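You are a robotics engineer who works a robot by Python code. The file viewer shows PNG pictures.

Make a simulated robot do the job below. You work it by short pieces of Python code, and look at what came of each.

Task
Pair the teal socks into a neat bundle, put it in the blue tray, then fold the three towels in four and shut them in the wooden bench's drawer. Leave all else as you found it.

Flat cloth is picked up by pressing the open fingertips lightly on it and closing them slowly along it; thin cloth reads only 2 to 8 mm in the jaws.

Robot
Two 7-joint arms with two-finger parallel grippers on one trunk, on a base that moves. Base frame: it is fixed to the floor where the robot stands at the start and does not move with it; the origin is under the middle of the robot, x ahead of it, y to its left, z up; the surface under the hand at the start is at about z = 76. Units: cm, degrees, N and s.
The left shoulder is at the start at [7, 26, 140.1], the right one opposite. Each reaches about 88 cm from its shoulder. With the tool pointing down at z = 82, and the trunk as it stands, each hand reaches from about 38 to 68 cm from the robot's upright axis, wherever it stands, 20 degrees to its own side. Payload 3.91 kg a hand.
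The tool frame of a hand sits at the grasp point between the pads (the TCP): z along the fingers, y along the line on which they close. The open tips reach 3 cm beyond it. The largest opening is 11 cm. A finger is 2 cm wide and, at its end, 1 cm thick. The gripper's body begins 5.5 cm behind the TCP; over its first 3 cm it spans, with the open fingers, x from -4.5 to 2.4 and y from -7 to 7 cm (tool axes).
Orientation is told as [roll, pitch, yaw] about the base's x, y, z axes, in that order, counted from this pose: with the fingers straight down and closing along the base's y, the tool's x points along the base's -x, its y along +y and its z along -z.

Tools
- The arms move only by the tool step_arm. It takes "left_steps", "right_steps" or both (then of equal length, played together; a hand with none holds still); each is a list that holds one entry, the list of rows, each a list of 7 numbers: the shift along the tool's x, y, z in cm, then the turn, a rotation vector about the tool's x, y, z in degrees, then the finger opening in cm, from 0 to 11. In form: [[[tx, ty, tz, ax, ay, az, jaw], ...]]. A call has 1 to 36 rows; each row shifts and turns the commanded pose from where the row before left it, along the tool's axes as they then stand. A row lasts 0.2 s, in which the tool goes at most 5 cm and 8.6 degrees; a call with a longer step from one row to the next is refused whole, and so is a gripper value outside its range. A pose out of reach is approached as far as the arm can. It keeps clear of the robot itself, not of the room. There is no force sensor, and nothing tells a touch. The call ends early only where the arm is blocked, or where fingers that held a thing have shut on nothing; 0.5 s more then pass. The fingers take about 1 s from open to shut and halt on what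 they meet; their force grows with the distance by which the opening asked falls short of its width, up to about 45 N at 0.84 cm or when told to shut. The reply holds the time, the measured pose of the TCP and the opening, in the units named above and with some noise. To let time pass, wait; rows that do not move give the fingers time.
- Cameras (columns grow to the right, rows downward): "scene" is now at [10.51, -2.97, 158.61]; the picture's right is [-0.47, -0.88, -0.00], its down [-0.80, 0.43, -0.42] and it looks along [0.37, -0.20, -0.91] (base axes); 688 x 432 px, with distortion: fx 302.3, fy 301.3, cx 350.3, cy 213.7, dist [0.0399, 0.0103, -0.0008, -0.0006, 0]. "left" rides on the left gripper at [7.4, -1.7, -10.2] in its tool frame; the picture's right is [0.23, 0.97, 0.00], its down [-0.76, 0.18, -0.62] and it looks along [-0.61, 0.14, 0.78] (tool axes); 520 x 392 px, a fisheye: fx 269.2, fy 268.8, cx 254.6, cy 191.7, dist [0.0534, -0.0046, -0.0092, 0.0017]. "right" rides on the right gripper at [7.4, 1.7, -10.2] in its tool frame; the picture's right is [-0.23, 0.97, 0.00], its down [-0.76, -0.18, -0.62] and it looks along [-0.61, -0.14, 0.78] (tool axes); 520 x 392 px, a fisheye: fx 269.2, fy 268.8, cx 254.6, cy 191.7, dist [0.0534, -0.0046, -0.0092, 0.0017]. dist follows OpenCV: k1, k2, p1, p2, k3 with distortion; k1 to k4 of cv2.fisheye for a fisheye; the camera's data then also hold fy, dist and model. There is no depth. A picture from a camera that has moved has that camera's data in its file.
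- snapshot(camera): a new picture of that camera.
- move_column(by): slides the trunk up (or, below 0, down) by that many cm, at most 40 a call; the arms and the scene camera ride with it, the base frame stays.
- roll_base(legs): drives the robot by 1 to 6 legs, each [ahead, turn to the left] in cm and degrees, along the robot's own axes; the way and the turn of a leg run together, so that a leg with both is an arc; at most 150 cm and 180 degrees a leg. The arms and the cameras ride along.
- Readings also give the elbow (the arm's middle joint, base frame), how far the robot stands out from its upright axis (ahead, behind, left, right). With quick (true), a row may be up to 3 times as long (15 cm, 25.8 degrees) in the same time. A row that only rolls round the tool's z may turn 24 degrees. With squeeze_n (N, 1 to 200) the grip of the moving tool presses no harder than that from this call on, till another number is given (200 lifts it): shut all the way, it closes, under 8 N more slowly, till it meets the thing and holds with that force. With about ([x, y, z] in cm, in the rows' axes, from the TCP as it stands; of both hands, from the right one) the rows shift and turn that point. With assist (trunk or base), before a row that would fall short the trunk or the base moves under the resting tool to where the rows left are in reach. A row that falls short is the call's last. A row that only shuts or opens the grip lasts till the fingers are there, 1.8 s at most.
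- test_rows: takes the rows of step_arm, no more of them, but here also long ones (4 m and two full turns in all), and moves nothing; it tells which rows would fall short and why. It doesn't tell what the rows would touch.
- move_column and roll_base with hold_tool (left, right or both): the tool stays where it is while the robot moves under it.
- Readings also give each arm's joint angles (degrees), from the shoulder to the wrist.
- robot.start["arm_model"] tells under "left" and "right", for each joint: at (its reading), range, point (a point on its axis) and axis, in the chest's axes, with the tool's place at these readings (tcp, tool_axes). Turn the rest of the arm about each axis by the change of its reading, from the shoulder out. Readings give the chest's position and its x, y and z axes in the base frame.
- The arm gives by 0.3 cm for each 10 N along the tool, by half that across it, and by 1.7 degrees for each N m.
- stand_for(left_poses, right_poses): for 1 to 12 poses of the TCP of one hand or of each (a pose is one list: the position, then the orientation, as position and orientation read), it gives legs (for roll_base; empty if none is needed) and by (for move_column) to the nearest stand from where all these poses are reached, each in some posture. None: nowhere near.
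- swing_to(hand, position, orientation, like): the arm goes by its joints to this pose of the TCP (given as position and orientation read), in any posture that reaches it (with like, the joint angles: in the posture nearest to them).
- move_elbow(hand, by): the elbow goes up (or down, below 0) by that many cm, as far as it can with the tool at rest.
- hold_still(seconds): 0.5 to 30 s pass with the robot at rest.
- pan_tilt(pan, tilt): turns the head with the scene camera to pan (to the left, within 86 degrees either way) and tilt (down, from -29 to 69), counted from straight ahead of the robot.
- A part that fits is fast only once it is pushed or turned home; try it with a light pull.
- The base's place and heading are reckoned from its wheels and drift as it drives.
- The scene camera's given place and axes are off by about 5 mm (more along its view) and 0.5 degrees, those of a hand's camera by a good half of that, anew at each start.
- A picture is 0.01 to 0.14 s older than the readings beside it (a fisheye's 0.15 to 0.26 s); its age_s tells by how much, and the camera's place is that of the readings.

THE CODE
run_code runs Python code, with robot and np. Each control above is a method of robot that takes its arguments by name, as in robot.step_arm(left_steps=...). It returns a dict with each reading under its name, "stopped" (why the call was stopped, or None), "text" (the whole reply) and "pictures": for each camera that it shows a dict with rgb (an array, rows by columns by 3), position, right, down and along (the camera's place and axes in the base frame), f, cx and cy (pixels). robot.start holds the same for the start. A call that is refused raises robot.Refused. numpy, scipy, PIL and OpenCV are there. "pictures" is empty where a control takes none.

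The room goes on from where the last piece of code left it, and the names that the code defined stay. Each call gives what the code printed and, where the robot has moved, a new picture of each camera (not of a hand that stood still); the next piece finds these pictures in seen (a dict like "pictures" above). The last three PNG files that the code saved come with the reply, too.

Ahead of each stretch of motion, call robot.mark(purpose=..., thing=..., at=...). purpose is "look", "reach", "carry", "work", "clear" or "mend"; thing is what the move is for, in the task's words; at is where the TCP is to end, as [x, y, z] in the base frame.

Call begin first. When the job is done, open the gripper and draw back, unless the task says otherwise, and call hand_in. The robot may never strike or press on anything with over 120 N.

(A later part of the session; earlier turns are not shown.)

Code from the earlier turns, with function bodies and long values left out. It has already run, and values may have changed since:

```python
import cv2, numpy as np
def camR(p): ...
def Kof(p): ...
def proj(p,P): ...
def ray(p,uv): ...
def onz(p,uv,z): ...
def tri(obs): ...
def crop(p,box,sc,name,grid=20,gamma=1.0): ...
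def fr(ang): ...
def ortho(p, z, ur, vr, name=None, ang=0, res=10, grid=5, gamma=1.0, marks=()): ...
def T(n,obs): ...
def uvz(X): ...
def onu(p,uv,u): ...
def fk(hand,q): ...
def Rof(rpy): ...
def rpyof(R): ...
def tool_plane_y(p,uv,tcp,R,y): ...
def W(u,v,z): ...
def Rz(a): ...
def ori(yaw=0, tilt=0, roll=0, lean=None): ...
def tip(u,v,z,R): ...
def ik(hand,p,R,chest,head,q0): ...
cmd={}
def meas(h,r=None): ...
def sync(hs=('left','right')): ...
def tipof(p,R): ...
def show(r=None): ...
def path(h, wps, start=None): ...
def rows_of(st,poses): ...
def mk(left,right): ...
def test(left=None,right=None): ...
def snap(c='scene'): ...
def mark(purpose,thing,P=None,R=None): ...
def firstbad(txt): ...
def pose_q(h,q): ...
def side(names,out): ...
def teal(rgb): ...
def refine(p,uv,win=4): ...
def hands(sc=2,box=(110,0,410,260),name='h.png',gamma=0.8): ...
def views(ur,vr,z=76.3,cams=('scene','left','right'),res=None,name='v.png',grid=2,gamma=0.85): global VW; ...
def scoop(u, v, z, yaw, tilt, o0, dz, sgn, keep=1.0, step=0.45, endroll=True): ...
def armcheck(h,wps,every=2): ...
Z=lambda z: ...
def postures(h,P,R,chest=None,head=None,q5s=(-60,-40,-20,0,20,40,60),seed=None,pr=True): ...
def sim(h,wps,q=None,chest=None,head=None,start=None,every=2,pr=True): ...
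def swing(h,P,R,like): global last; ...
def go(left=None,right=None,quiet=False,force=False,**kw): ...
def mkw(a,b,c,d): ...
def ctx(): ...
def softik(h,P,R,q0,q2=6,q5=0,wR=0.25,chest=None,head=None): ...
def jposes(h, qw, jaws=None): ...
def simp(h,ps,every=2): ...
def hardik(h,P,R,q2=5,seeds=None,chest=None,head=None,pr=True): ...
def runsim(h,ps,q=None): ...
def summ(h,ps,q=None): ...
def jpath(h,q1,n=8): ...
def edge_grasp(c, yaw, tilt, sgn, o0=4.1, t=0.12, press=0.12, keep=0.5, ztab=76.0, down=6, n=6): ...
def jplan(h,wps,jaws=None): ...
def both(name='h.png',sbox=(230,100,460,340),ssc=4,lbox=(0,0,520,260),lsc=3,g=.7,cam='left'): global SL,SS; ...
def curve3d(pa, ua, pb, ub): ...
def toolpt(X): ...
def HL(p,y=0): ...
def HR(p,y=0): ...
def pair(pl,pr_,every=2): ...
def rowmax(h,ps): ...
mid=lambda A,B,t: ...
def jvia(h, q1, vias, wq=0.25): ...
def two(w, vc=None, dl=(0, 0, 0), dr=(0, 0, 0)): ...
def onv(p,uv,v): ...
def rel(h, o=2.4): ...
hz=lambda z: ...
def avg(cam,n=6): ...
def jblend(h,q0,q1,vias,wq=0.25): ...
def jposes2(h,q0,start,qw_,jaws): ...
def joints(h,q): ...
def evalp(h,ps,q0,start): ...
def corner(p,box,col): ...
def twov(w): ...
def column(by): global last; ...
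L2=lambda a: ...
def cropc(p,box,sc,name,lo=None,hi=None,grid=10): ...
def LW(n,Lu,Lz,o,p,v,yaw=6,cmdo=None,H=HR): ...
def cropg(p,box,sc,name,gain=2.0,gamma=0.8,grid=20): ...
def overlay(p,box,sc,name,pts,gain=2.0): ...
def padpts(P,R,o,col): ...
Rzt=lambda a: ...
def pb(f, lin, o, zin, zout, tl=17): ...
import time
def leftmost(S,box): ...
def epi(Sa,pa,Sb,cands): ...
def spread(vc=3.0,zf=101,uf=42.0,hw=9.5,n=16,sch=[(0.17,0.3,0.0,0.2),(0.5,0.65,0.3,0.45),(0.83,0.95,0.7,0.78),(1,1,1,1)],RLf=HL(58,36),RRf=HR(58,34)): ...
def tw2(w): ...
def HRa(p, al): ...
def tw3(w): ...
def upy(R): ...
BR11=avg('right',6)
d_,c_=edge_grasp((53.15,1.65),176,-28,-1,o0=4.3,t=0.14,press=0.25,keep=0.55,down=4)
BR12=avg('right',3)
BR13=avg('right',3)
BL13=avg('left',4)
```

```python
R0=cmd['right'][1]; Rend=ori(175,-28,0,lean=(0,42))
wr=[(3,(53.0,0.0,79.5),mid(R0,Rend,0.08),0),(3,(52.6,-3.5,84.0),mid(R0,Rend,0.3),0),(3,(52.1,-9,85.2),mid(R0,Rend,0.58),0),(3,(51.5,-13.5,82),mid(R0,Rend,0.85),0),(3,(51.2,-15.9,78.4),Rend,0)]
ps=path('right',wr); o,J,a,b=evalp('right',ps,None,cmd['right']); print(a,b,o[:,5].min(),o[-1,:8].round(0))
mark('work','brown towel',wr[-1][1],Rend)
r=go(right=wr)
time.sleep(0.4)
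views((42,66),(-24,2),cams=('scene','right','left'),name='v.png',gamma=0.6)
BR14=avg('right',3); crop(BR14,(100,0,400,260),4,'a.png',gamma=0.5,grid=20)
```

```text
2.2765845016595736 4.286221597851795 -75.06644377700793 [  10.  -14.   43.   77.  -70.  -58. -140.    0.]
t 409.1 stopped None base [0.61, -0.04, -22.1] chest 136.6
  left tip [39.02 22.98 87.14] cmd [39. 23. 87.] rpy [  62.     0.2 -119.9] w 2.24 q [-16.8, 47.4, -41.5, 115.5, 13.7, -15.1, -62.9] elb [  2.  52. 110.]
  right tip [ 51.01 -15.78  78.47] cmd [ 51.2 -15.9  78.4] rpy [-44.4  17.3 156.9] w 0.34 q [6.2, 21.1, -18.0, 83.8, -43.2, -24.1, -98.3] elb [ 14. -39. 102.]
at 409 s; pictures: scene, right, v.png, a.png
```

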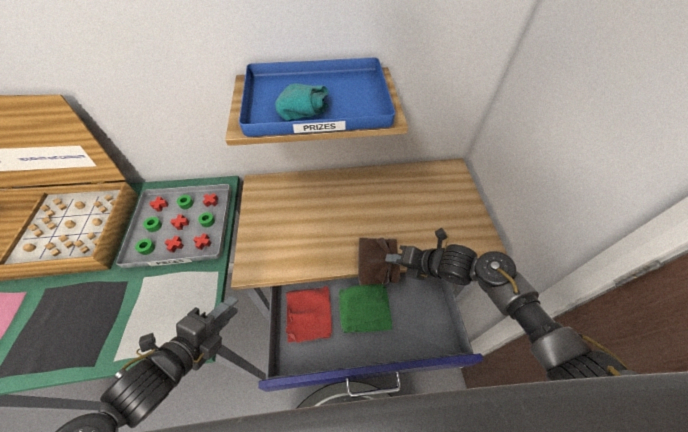

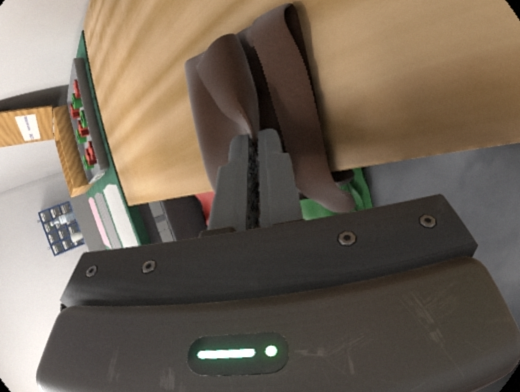

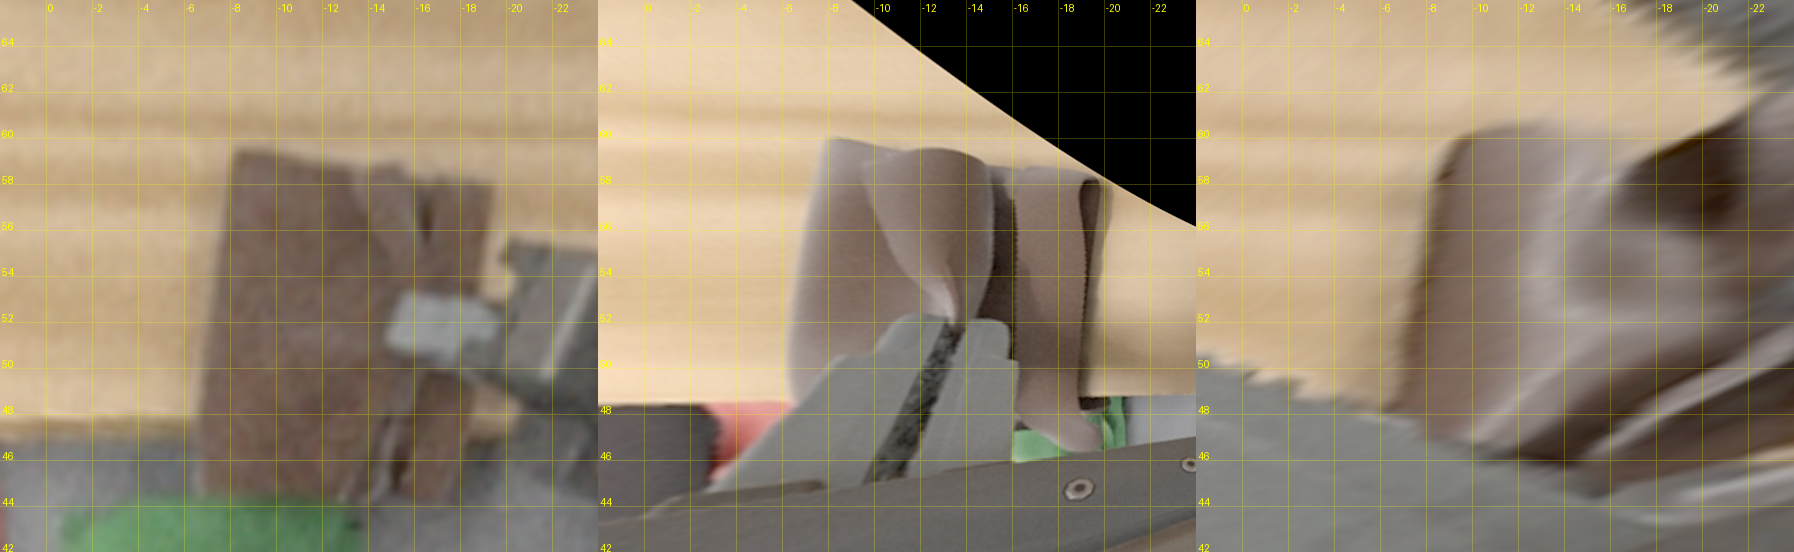

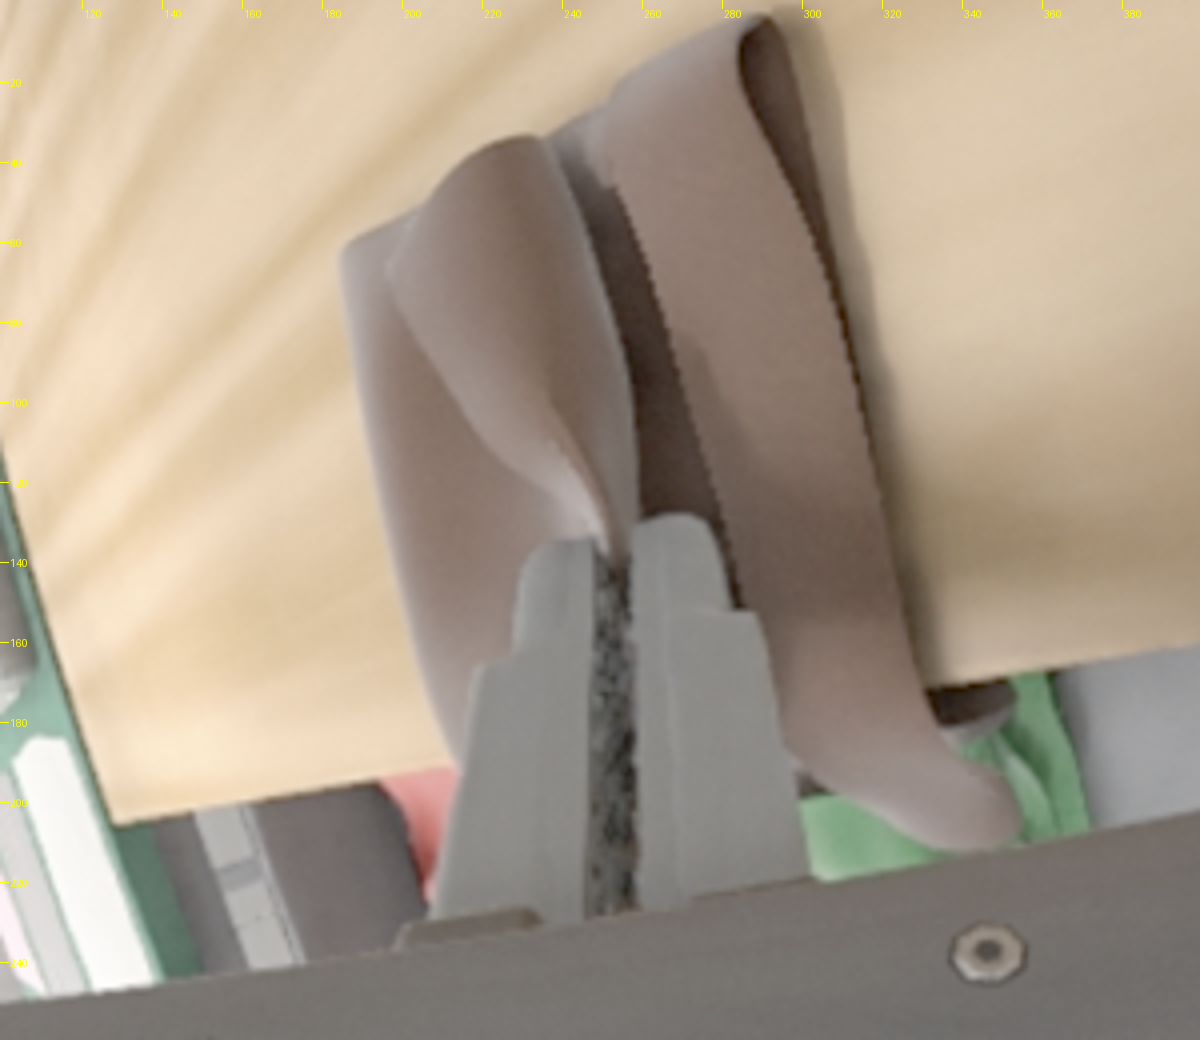

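```python
P1=tipof(*cmd['right'][:2])+[-0.1,-0.9,-0.2]
o=4.4
P2=P1+upy(Rend)*(o-0.4)/2
mark('clear','brown towel',P2,Rend)
r=go(right=[(2,P1,Rend,0),(4,P2,Rend,o),(1,P2,Rend,o)])
time.sleep(0.4)
views((42,66),(-24,2),cams=('scene','right','left'),name='v.png',gamma=0.6)
BR15=avg('right',3); crop(BR15,(100,0,400,260),4,'a.png',gamma=0.5,grid=20)
```

```text
t 410.8 stopped None base [0.61, -0.04, -22.1] chest 136.6
  left tip [39.02 22.99 87.13] cmd [39. 23. 87.] rpy [  62.     0.2 -119.9] w 2.24 q [-16.8, 47.4, -41.5, 115.5, 13.7, -15.1, -62.9] elb [  2.  52. 110.]
  right tip [ 51.03 -15.11  79.56] cmd [ 51.27 -15.32  79.53] rpy [-44.5  17.2 156.8] w 4.4 q [6.2, 21.1, -18.2, 86.2, -43.8, -25.8, -96.3] elb [ 14. -39. 102.]
at 411 s; pictures: scene, right, v.png, a.png
```

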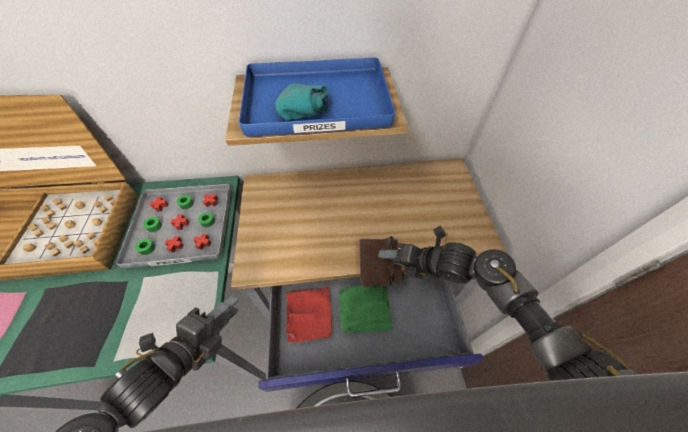

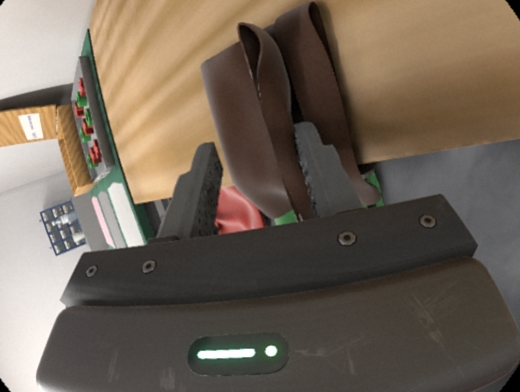

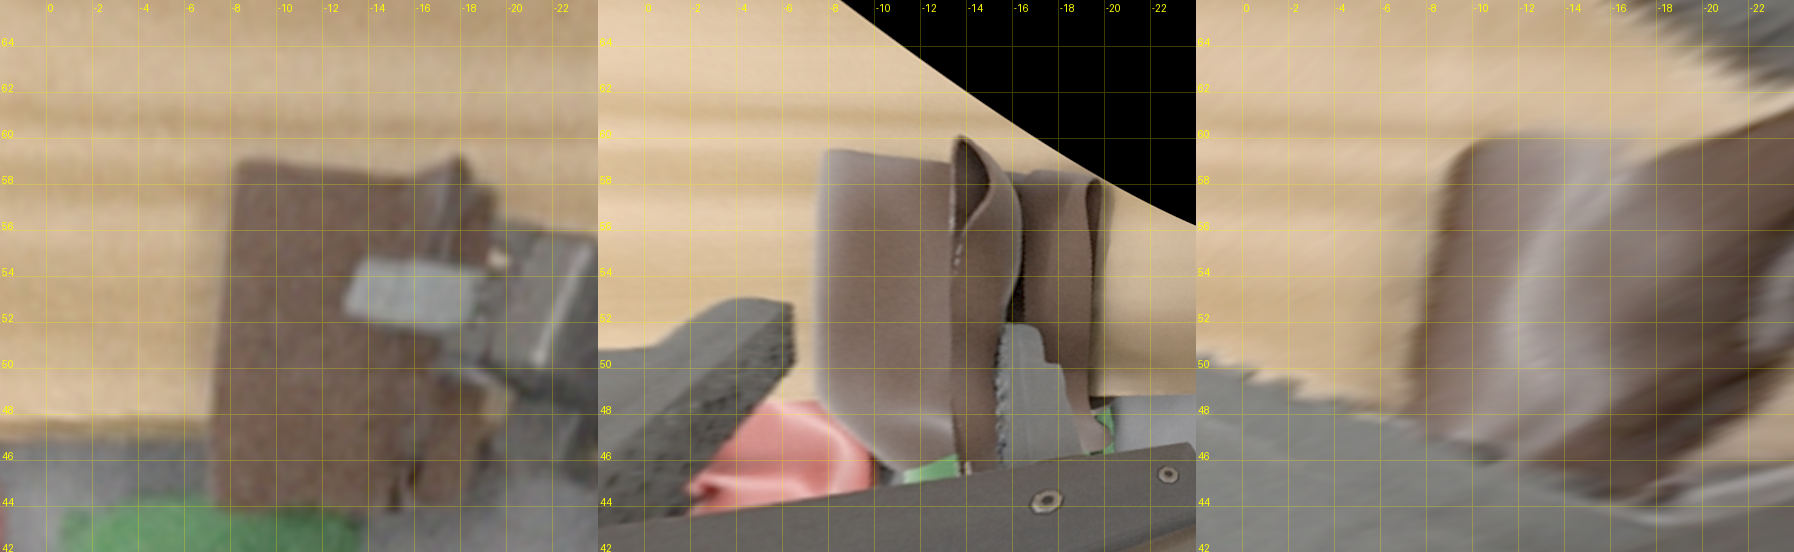

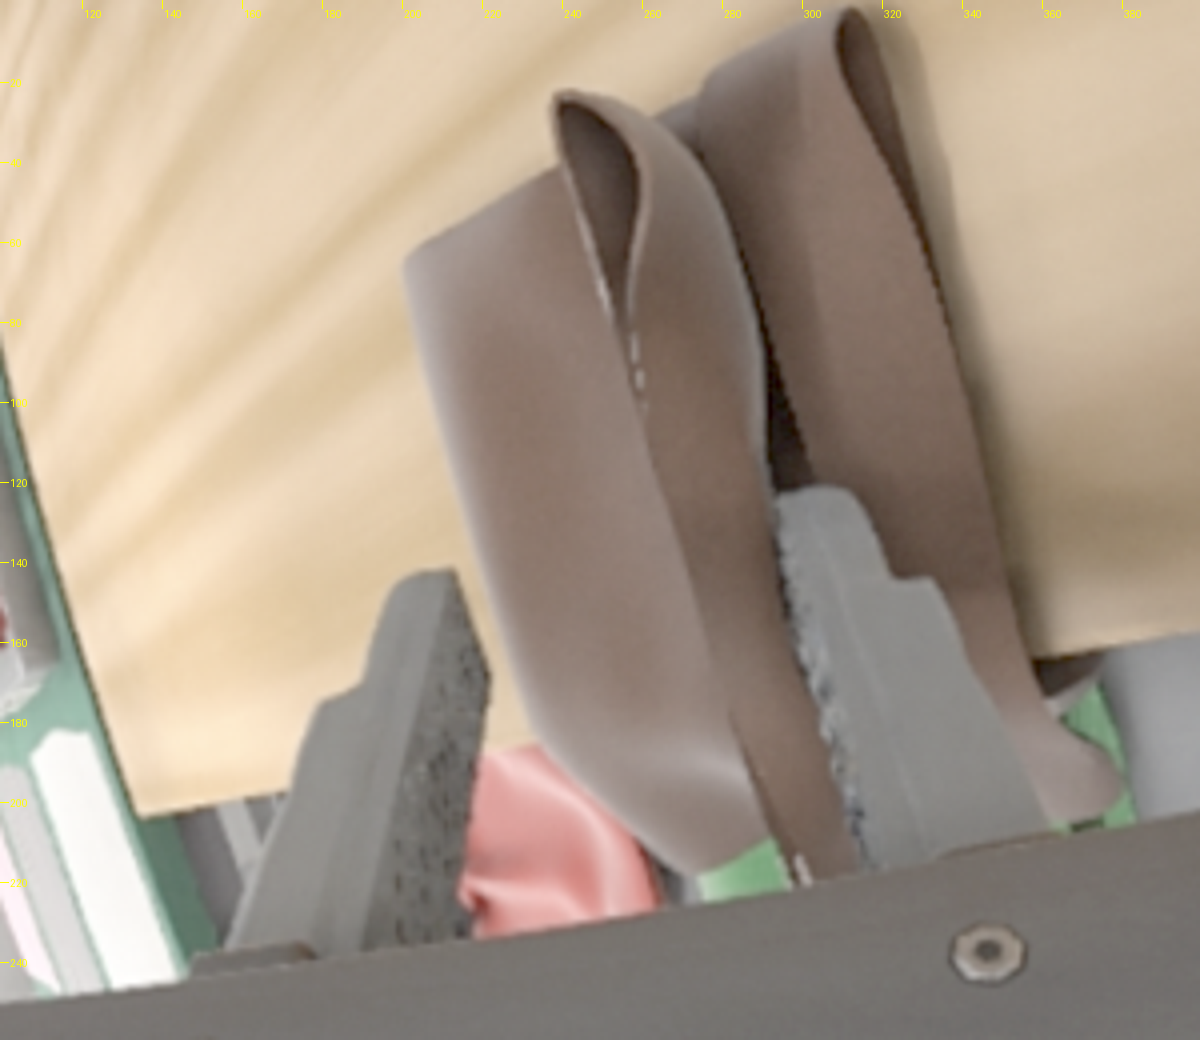

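```python
Ra=ori(175,-28,0,lean=(0,30)); Rb2=ori(175,-28,0,lean=(0,17))
wr=[(3,(51.6,-17.4,79.2),Ra,4.4),(3,(52.2,-20.0,78.3),Rb2,4.4),(3,(52.0,-23.8,78.6),Rb2,4.4)]
ps=path('right',wr); o,J,a,b=evalp('right',ps,None,cmd['right']); print(a,b,o[-1,:8].round(0),J[:,3,1].min(),J[:,4,1].min())
mark('clear','brown towel',wr[-1][1],Rb2)
r=go(right=wr)
time.sleep(0.4)
views((42,66),(-24,2),cams=('scene','right','left'),name='v.png',gamma=0.6)
BR16=avg('right',3); crop(BR16,(60,0,360,260),4,'a.png',gamma=0.5,grid=20)
```

```text
1.6103108378549238 4.834073640833479 [   9.   27.  -24.   91.  -38.  -47. -103.    0.] -41.93972355954451 -34.798362025652786
t 413.3 stopped None base [0.61, -0.04, -22.1] chest 136.51
  left tip [39.02 22.99 87.14] cmd [39. 23. 87.] rpy [  62.     0.2 -119.9] w 2.24 q [-16.8, 47.4, -41.5, 115.7, 13.7, -15.2, -62.9] elb [  2.  52. 110.]
  right tip [ 51.75 -23.65  78.61] cmd [ 52.  -23.8  78.6] rpy [-19.   25.2 166.3] w 4.4 q [7.9, 26.1, -22.4, 91.8, -38.8, -47.6, -103.1] elb [ 15. -42. 103.]
at 413 s; pictures: scene, right, v.png, a.png
```

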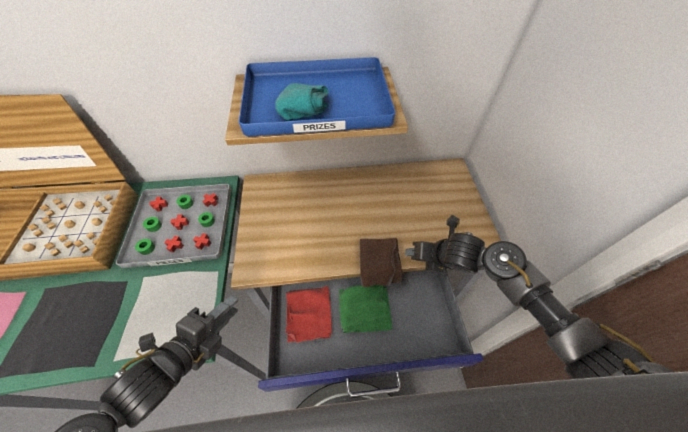

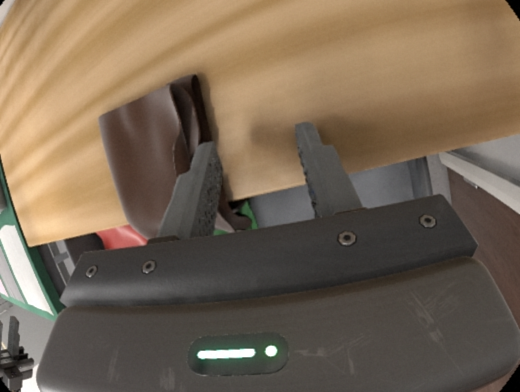

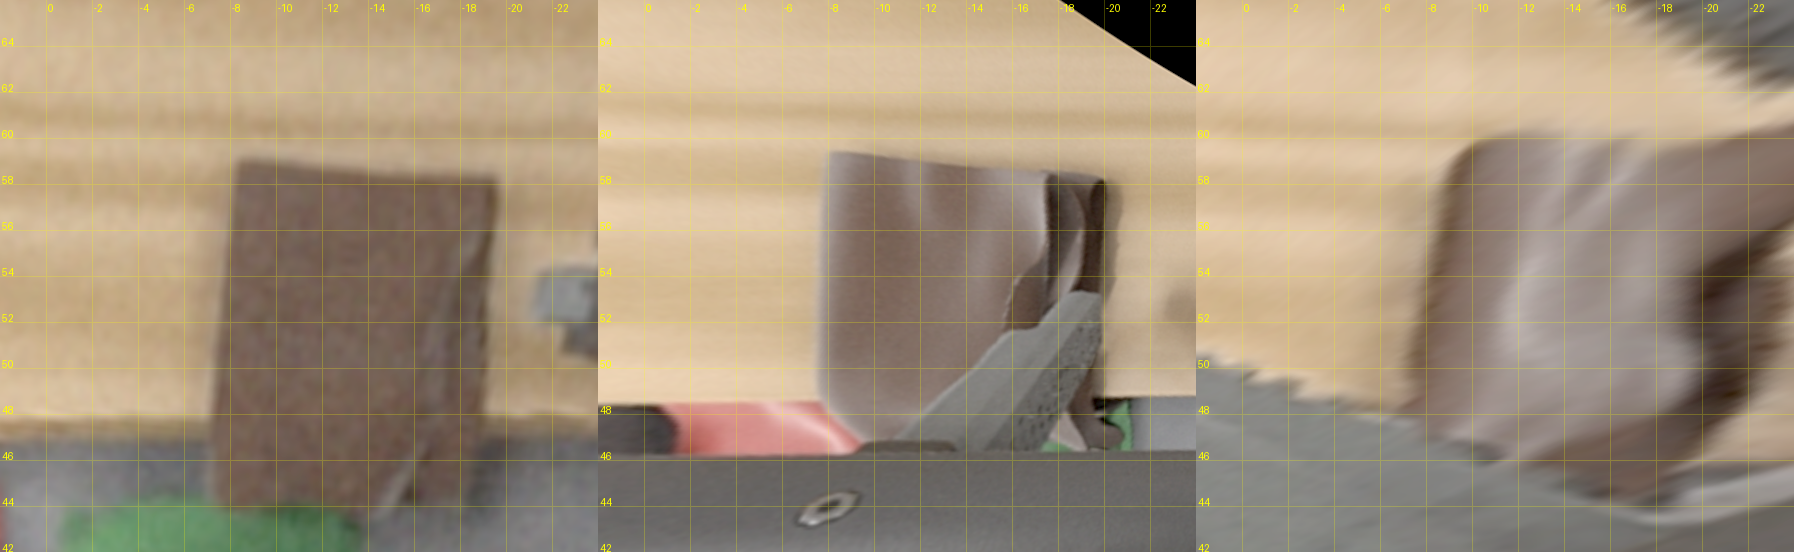

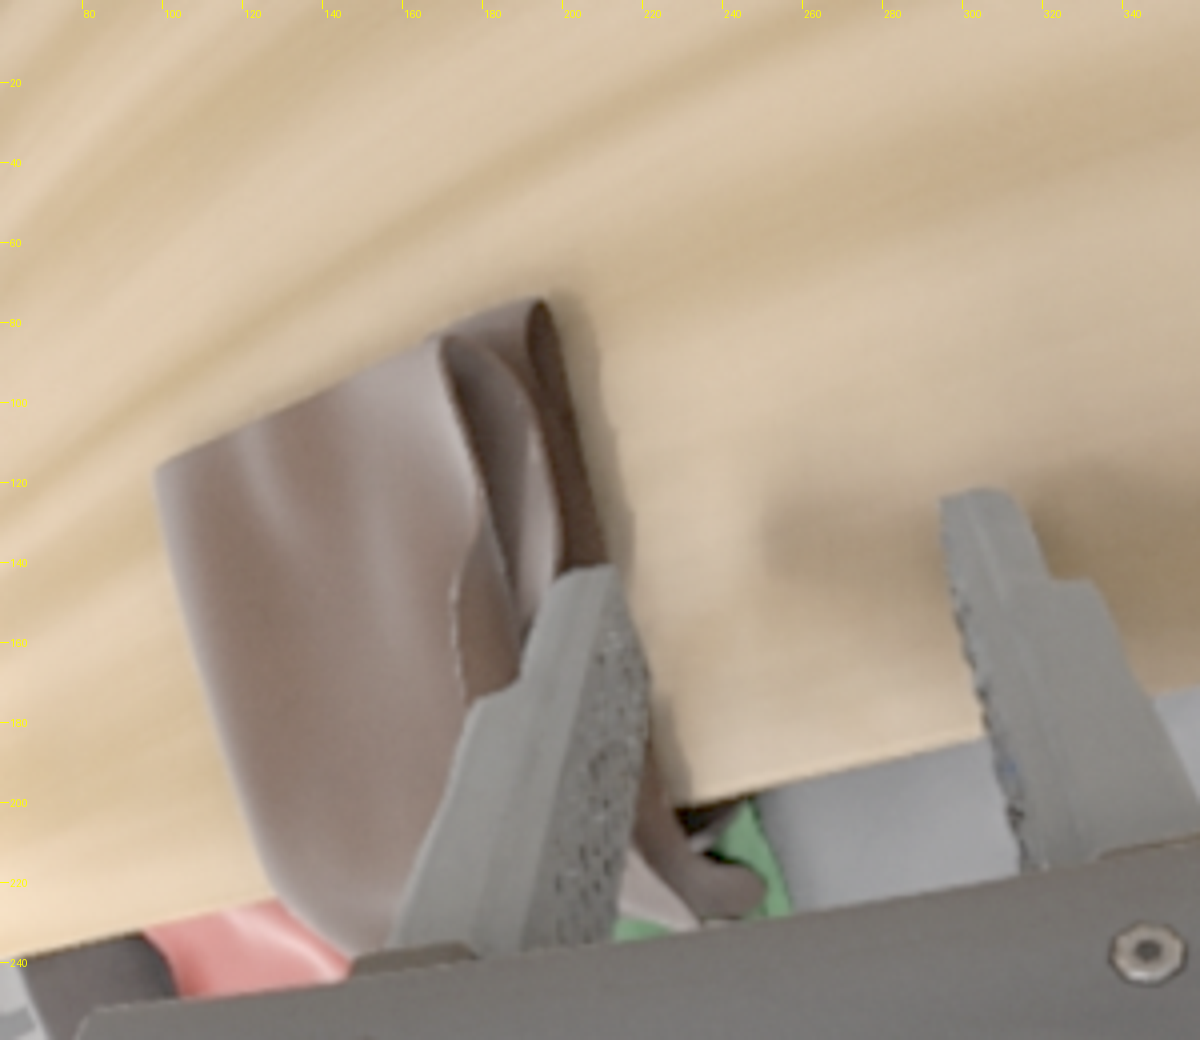

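```python
BL16=avg('left',10); BS16=avg('scene',12)
crop(BL16,(205,130,285,240),9,'a.png',gamma=0.5,grid=10)
crop(BS16,(350,228,415,300),14,'b.png',gamma=0.5,grid=10)
side(['a.png','b.png'],'c.png')
print(proj(BL16,np.array([W(u,-7.3,z) for u,z in [(48.1,76),(48.1,73.4),(45,74),(44,75),(46,73)]])).round(1).tolist())
```

```text
[[232.2, 183.8], [220.4, 177.6], [213.6, 192.3], [215.0, 199.3], [212.1, 185.5]]
at 413 s; pictures: c.png
```

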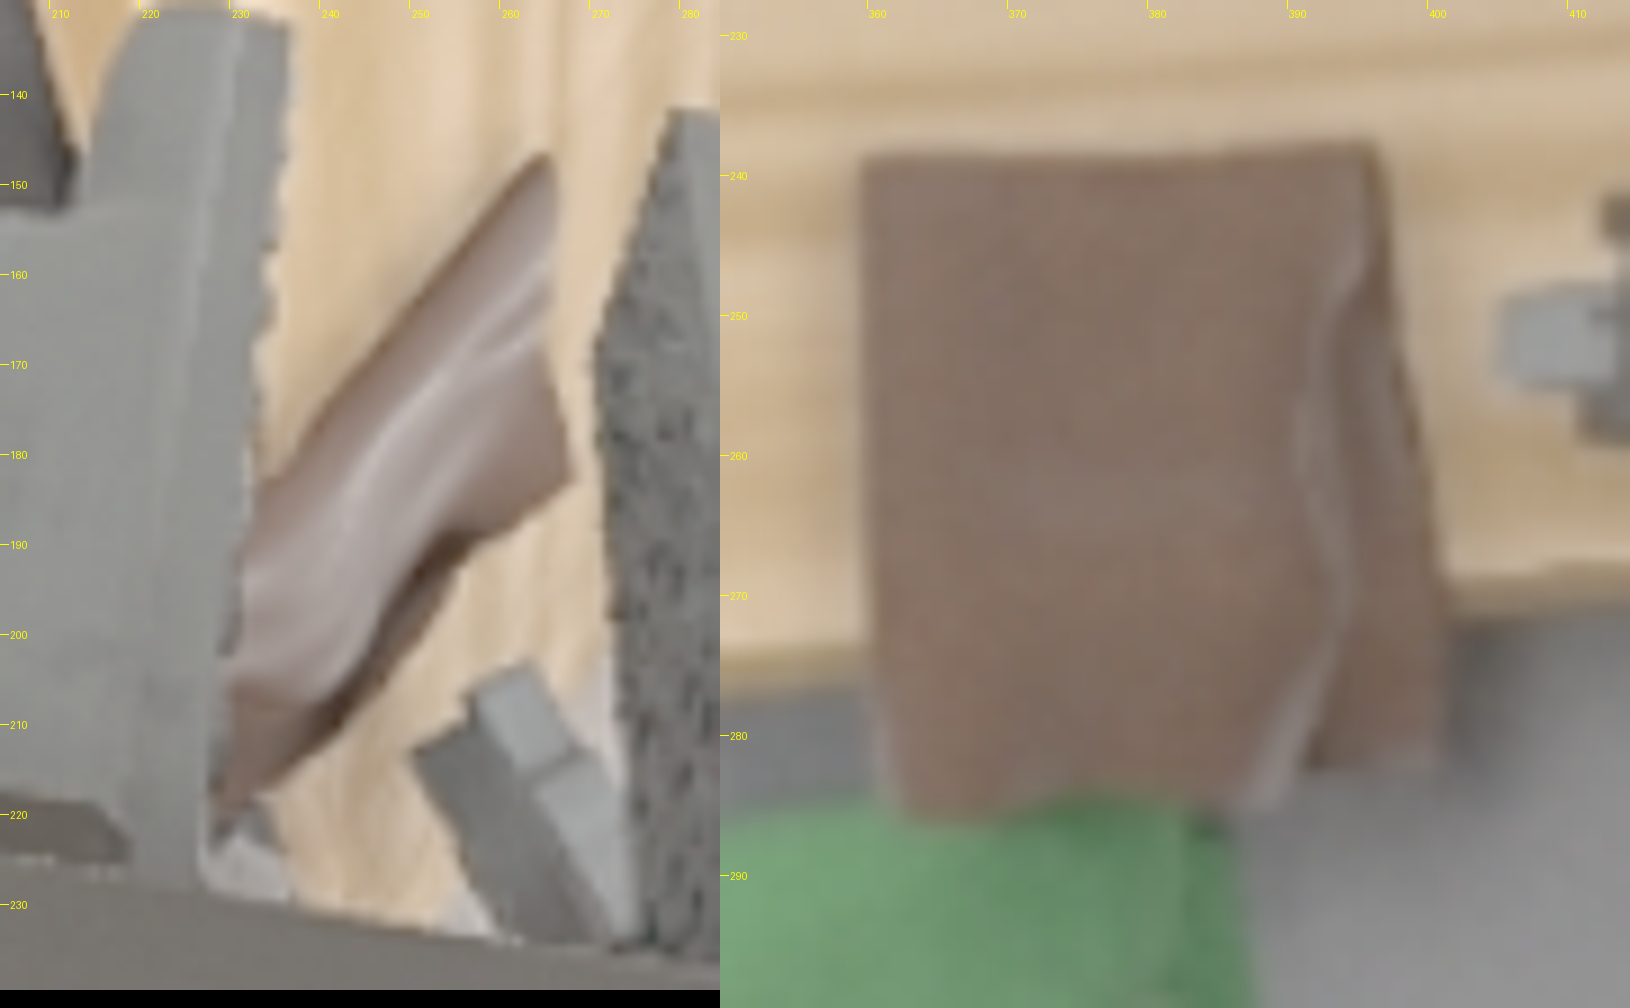

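```python
R0=cmd['right'][1]; Rf=HR(68,2)
wr=[(3,(49,-24.5,80.5),mid(R0,Rf,0.17),4.8),(5,(41.5,-21,79.5),mid(R0,Rf,0.62),5.6),(5,(40.5,-12.4,74.8),Rf,6.5)]
ps=path('right',wr); o,J,a,b=evalp('right',ps,None,cmd['right']); print(a,b)
for i in range(len(ps)):
    p,R,_=ps[i]; print('  ',o[i,:8].round(0),J[i,3:6].round(0).tolist(),uvz(p+R@np.array([7.4,1.7,-10.2])).round(0),tipof(p,R).round(1))
print(robot.test_rows(right_steps=[rows_of(cmd['right'],ps)])['text'])
```

```text
2.8370251272817275 7.561796259207019
   [   6.   26.  -21.   93.  -37.  -46. -102.    0.] [[14.0, -42.0, 103.0], [36.0, -35.0, 100.0], [41.0, -29.0, 98.0]] [ 51. -31.  93.] [ 51.5 -24.   79.1]
   [   2.   27.  -19.   97.  -35.  -45. -100.    0.] [[12.0, -42.0, 102.0], [34.0, -36.0, 100.0], [39.0, -30.0, 98.0]] [ 49. -32.  93.] [ 50.3 -24.3  80. ]
   [ -2.  27. -17. 100. -31. -44. -99.   0.] [[9.0, -42.0, 102.0], [32.0, -36.0, 99.0], [37.0, -30.0, 98.0]] [ 47. -32.  93.] [ 49.  -24.5  80.5]
   [  -7.   26.  -16.  103.  -25.  -40. -100.    0.] [[6.0, -42.0, 102.0], [28.0, -35.0, 98.0], [34.0, -30.0, 97.0]] [ 44. -33.  93.] [ 47.5 -24.3  80.4]
   [ -13.   23.  -14.  104.  -18.  -37. -102.    0.] [[3.0, -40.0, 102.0], [25.0, -34.0, 97.0], [31.0, -30.0, 96.0]] [ 41. -33.  92.] [ 45.7 -23.7  80.3]
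   [ -18.   20.  -13.  105.  -11.  -32. -103.    0.] [[-1.0, -38.0, 101.0], [21.0, -32.0, 96.0], [28.0, -29.0, 94.0]] [ 38. -33.  90.] [ 43.8 -22.9  80.1]
   [ -22.   16.  -13.  105.   -6.  -27. -104.    0.] [[-3.0, -36.0, 101.0], [18.0, -30.0, 94.0], [26.0, -27.0, 93.0]] [ 35. -32.  89.] [ 42.3 -22.   79.8]
   [ -24.   12.  -12.  104.   -2.  -21. -104.    0.] [[-5.0, -33.0, 101.0], [17.0, -28.0, 93.0], [24.0, -26.0, 92.0]] [ 33. -31.  88.] [ 41.5 -21.   79.5]
   [ -25.    7.  -13.  101.    1.  -16. -104.    0.] [[-6.0, -30.0, 101.0], [15.0, -25.0, 92.0], [23.0, -23.0, 90.0]] [ 32. -29.  86.] [ 41.2 -19.5  78.8]
   [ -25.    2.  -13.   96.    5.   -9. -103.    0.] [[-6.0, -27.0, 101.0], [14.0, -22.0, 90.0], [22.0, -20.0, 88.0]] [ 31. -27.  84.] [ 40.9 -17.3  77.6]
   [ -25.   -3.  -13.   90.    7.   -1. -102.    0.] [[-5.0, -23.0, 101.0], [14.0, -18.0, 89.0], [21.0, -17.0, 86.0]] [ 29. -24.  81.] [ 40.7 -14.9  76.3]
   [ -24.   -7.  -13.   84.    9.    6. -101.    0.] [[-5.0, -21.0, 101.0], [14.0, -15.0, 88.0], [20.0, -15.0, 84.0]] [ 28. -21.  79.] [ 40.5 -13.1  75.2]
   [-23.  -9. -12.  81.  10.  10. -99.   0.] [[-4.0, -19.0, 101.0], [14.0, -14.0, 87.0], [20.0, -13.0, 83.0]] [ 28. -20.  78.] [ 40.5 -12.4  74.8]
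every row is in reach
at 413 s; pictures: scene
```

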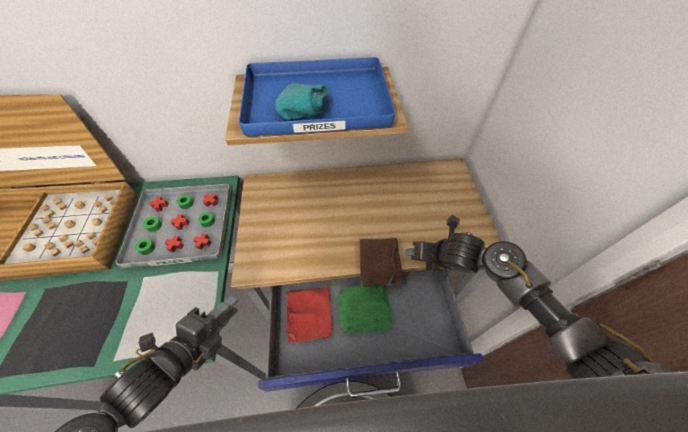

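```python
Rf=HR(63,2)
wr=[(3,(49,-24.5,80.5),mid(R0,Rf,0.17),4.8),(5,(42,-21,79.5),mid(R0,Rf,0.62),5.6),(5,(41.5,-12.4,75.2),Rf,6.5)]
mark('reach','brown towel',(47.5,-12.4,76.3),Rf)
r=go(right=wr)
BR17=avg('right',5); BS17=avg('scene',8)
crop(BR17,(160,40,380,240),6,'a.png',gamma=0.5,grid=10)
```

```text
t 416.3 stopped None base [0.61, -0.04, -22.1] chest 136.49
  left tip [39.01 23.   87.13] cmd [39. 23. 87.] rpy [  62.     0.2 -119.9] w 2.24 q [-16.8, 47.5, -41.5, 115.7, 13.7, -15.2, -62.9] elb [  2.  52. 110.]
  right tip [ 41.26 -12.22  75.32] cmd [ 41.5 -12.4  75.2] rpy [-63.   -0.3  92.1] w 6.5 q [-22.8, -8.2, -15.1, 85.9, 13.7, -0.5, -97.8] elb [ -4. -20. 101.]
at 416 s; pictures: scene, right, a.png
```

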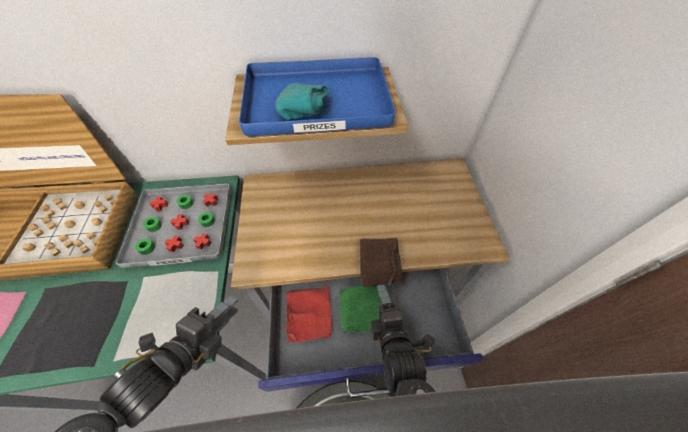

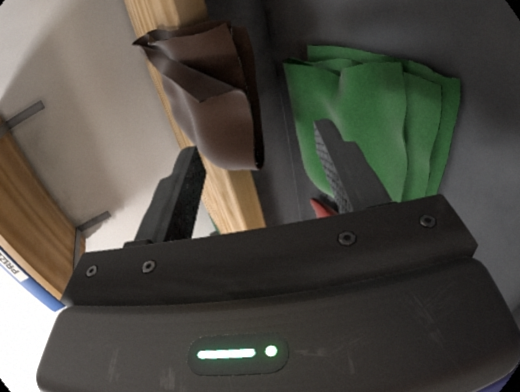

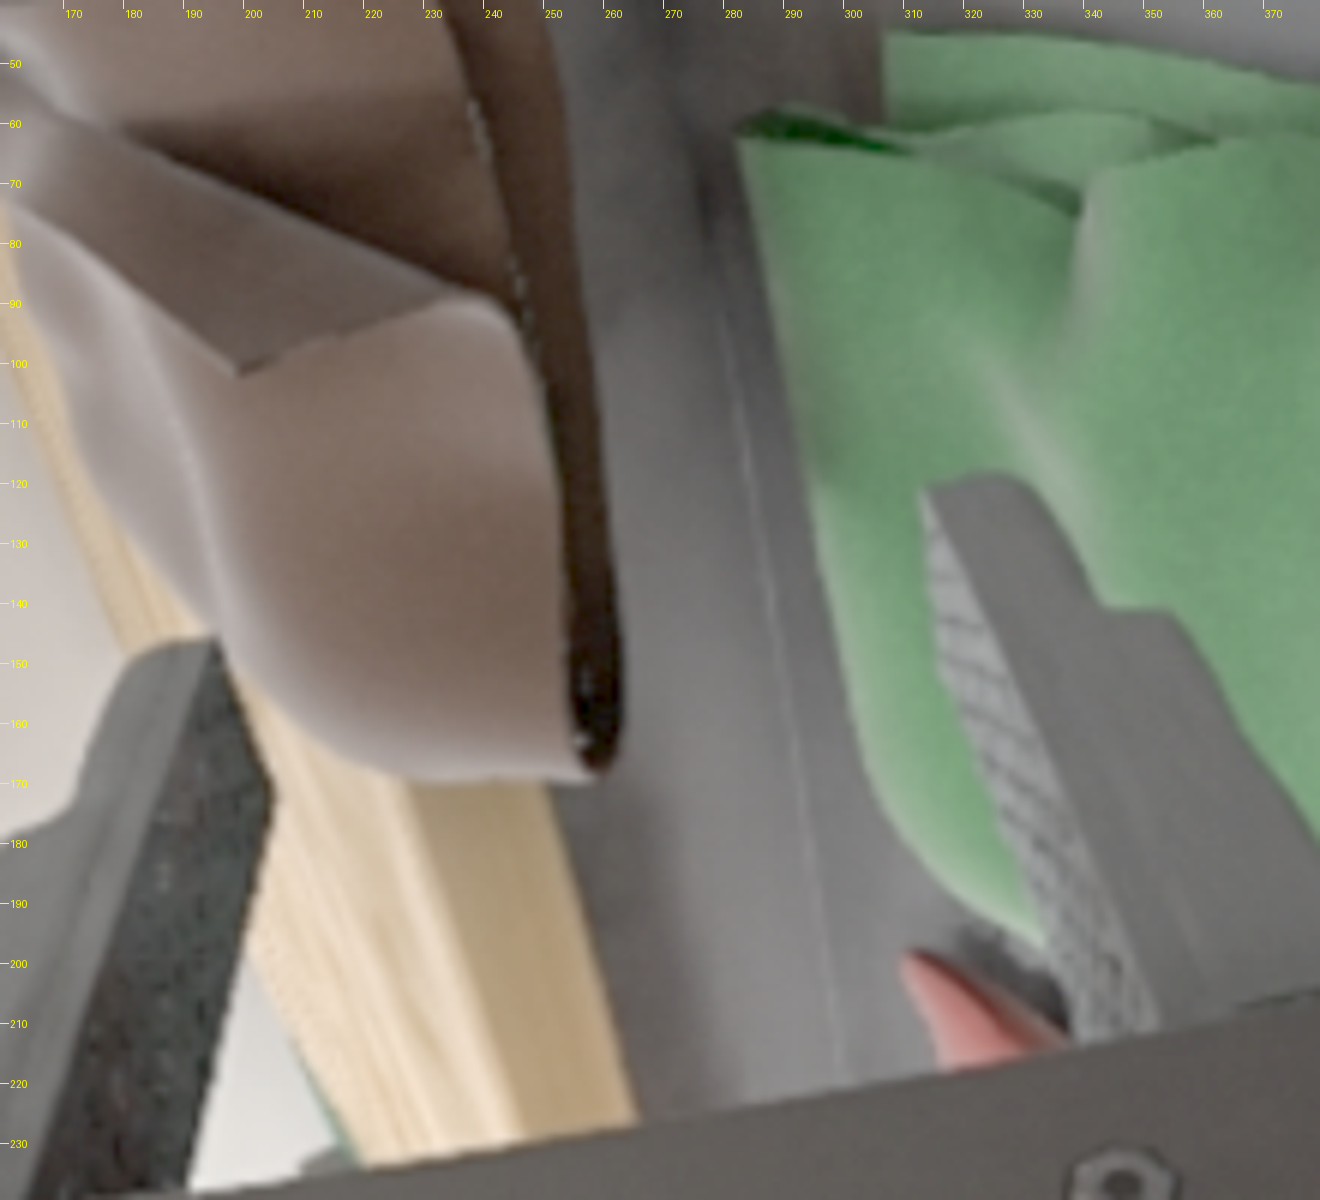

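```python
crop(BR17,(120,10,280,180),7,'a.png',gamma=0.5,grid=10)
epi(BR17,(199,102),BS17,[(385,285.5),(387,286),(383,286)])
epi(BR17,(258,168),BS17,[(363,286),(364,284)])
epi(BR17,(251,115),BS17,[(376,284),(380,284.5)])
epi(BR17,(240,89),BS17,[(389,284),(386,284)])
for u in (45,46,47): print(u,np.round(uvz(onu(BR17,[(260,125),(254,60),(251,115)],u)),1).tolist())
```

```text
(199, 102) (385, 285.5) [ 43.76 -14.34  76.6 ] [0.89, 0.89]
(199, 102) (387, 286) [ 43.42 -14.66  76.73] [0.69, 0.69]
(199, 102) (383, 286) [ 43.83 -14.04  76.5 ] [1.17, 1.17]
(258, 168) (363, 286) [45.08 -7.89 73.87] [0.26, 0.26]
(258, 168) (364, 284) [45.39 -8.02 73.92] [0.04, 0.04]
(251, 115) (376, 284) [ 45.63 -11.89  73.11] [0.39, 0.39]
(251, 115) (380, 284.5) [ 44.95 -12.62  73.57] [0.0, 0.0]
(240, 89) (389, 284) [ 44.55 -14.96  74.09] [0.17, 0.17]
(240, 89) (386, 284) [ 44.94 -14.48  73.79] [0.18, 0.18]
45 [[45.0, -11.6, 73.1], [45.0, -16.2, 72.4], [45.0, -12.6, 73.6]]
46 [[46.0, -11.1, 72.7], [46.0, -15.9, 72.0], [46.0, -12.1, 73.2]]
47 [[47.0, -10.5, 72.2], [47.0, -15.7, 71.5], [47.0, -11.7, 72.8]]
at 416 s; pictures: a.png
```

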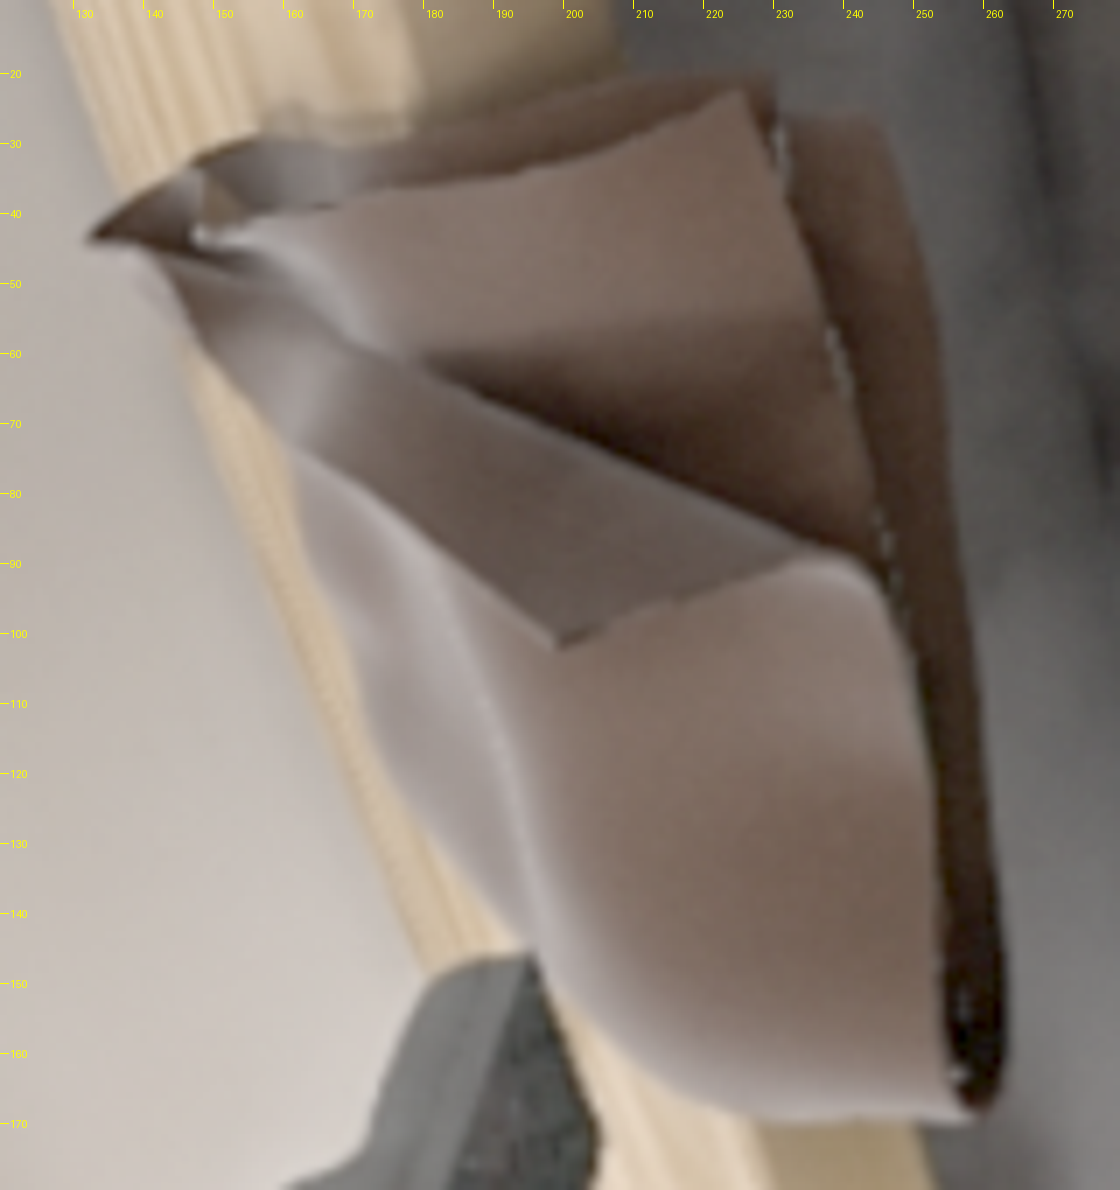

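```python
vg=-11.8
w1=[LW(3,44.3,71.6,7.3,63,vg,yaw=0),LW(3,47.1,71.7,7.5,63,vg,yaw=0)]
w2=[LW(5,47.55,75.4,3.6,65,vg,yaw=0)]
mark('reach','brown towel',w2[0][1],w2[0][2])
r=go(right=w1+w2)
BR18=avg('right',4); crop(BR18,(160,20,360,220),6,'a.png',gamma=0.5,grid=10)
BS18=avg('scene',8); crop(BS18,(350,228,415,300),12,'b.png',gamma=0.5,grid=10)
```

```text
t 418.7 stopped None base [0.61, -0.04, -22.1] chest 136.5
  left tip [39.01 23.   87.13] cmd [39. 23. 87.] rpy [  62.     0.2 -119.9] w 2.24 q [-16.8, 47.5, -41.5, 115.7, 13.7, -15.2, -62.9] elb [  2.  52. 110.]
  right tip [ 48.07 -11.63  77.09] cmd [ 48.31 -11.8   77.03] rpy [-64.6  -0.1  89.8] w 3.61 q [-13.6, -7.7, -19.8, 81.8, 21.2, -3.9, -94.7] elb [  2. -20. 100.]
at 419 s; pictures: scene, right, a.png, b.png
```

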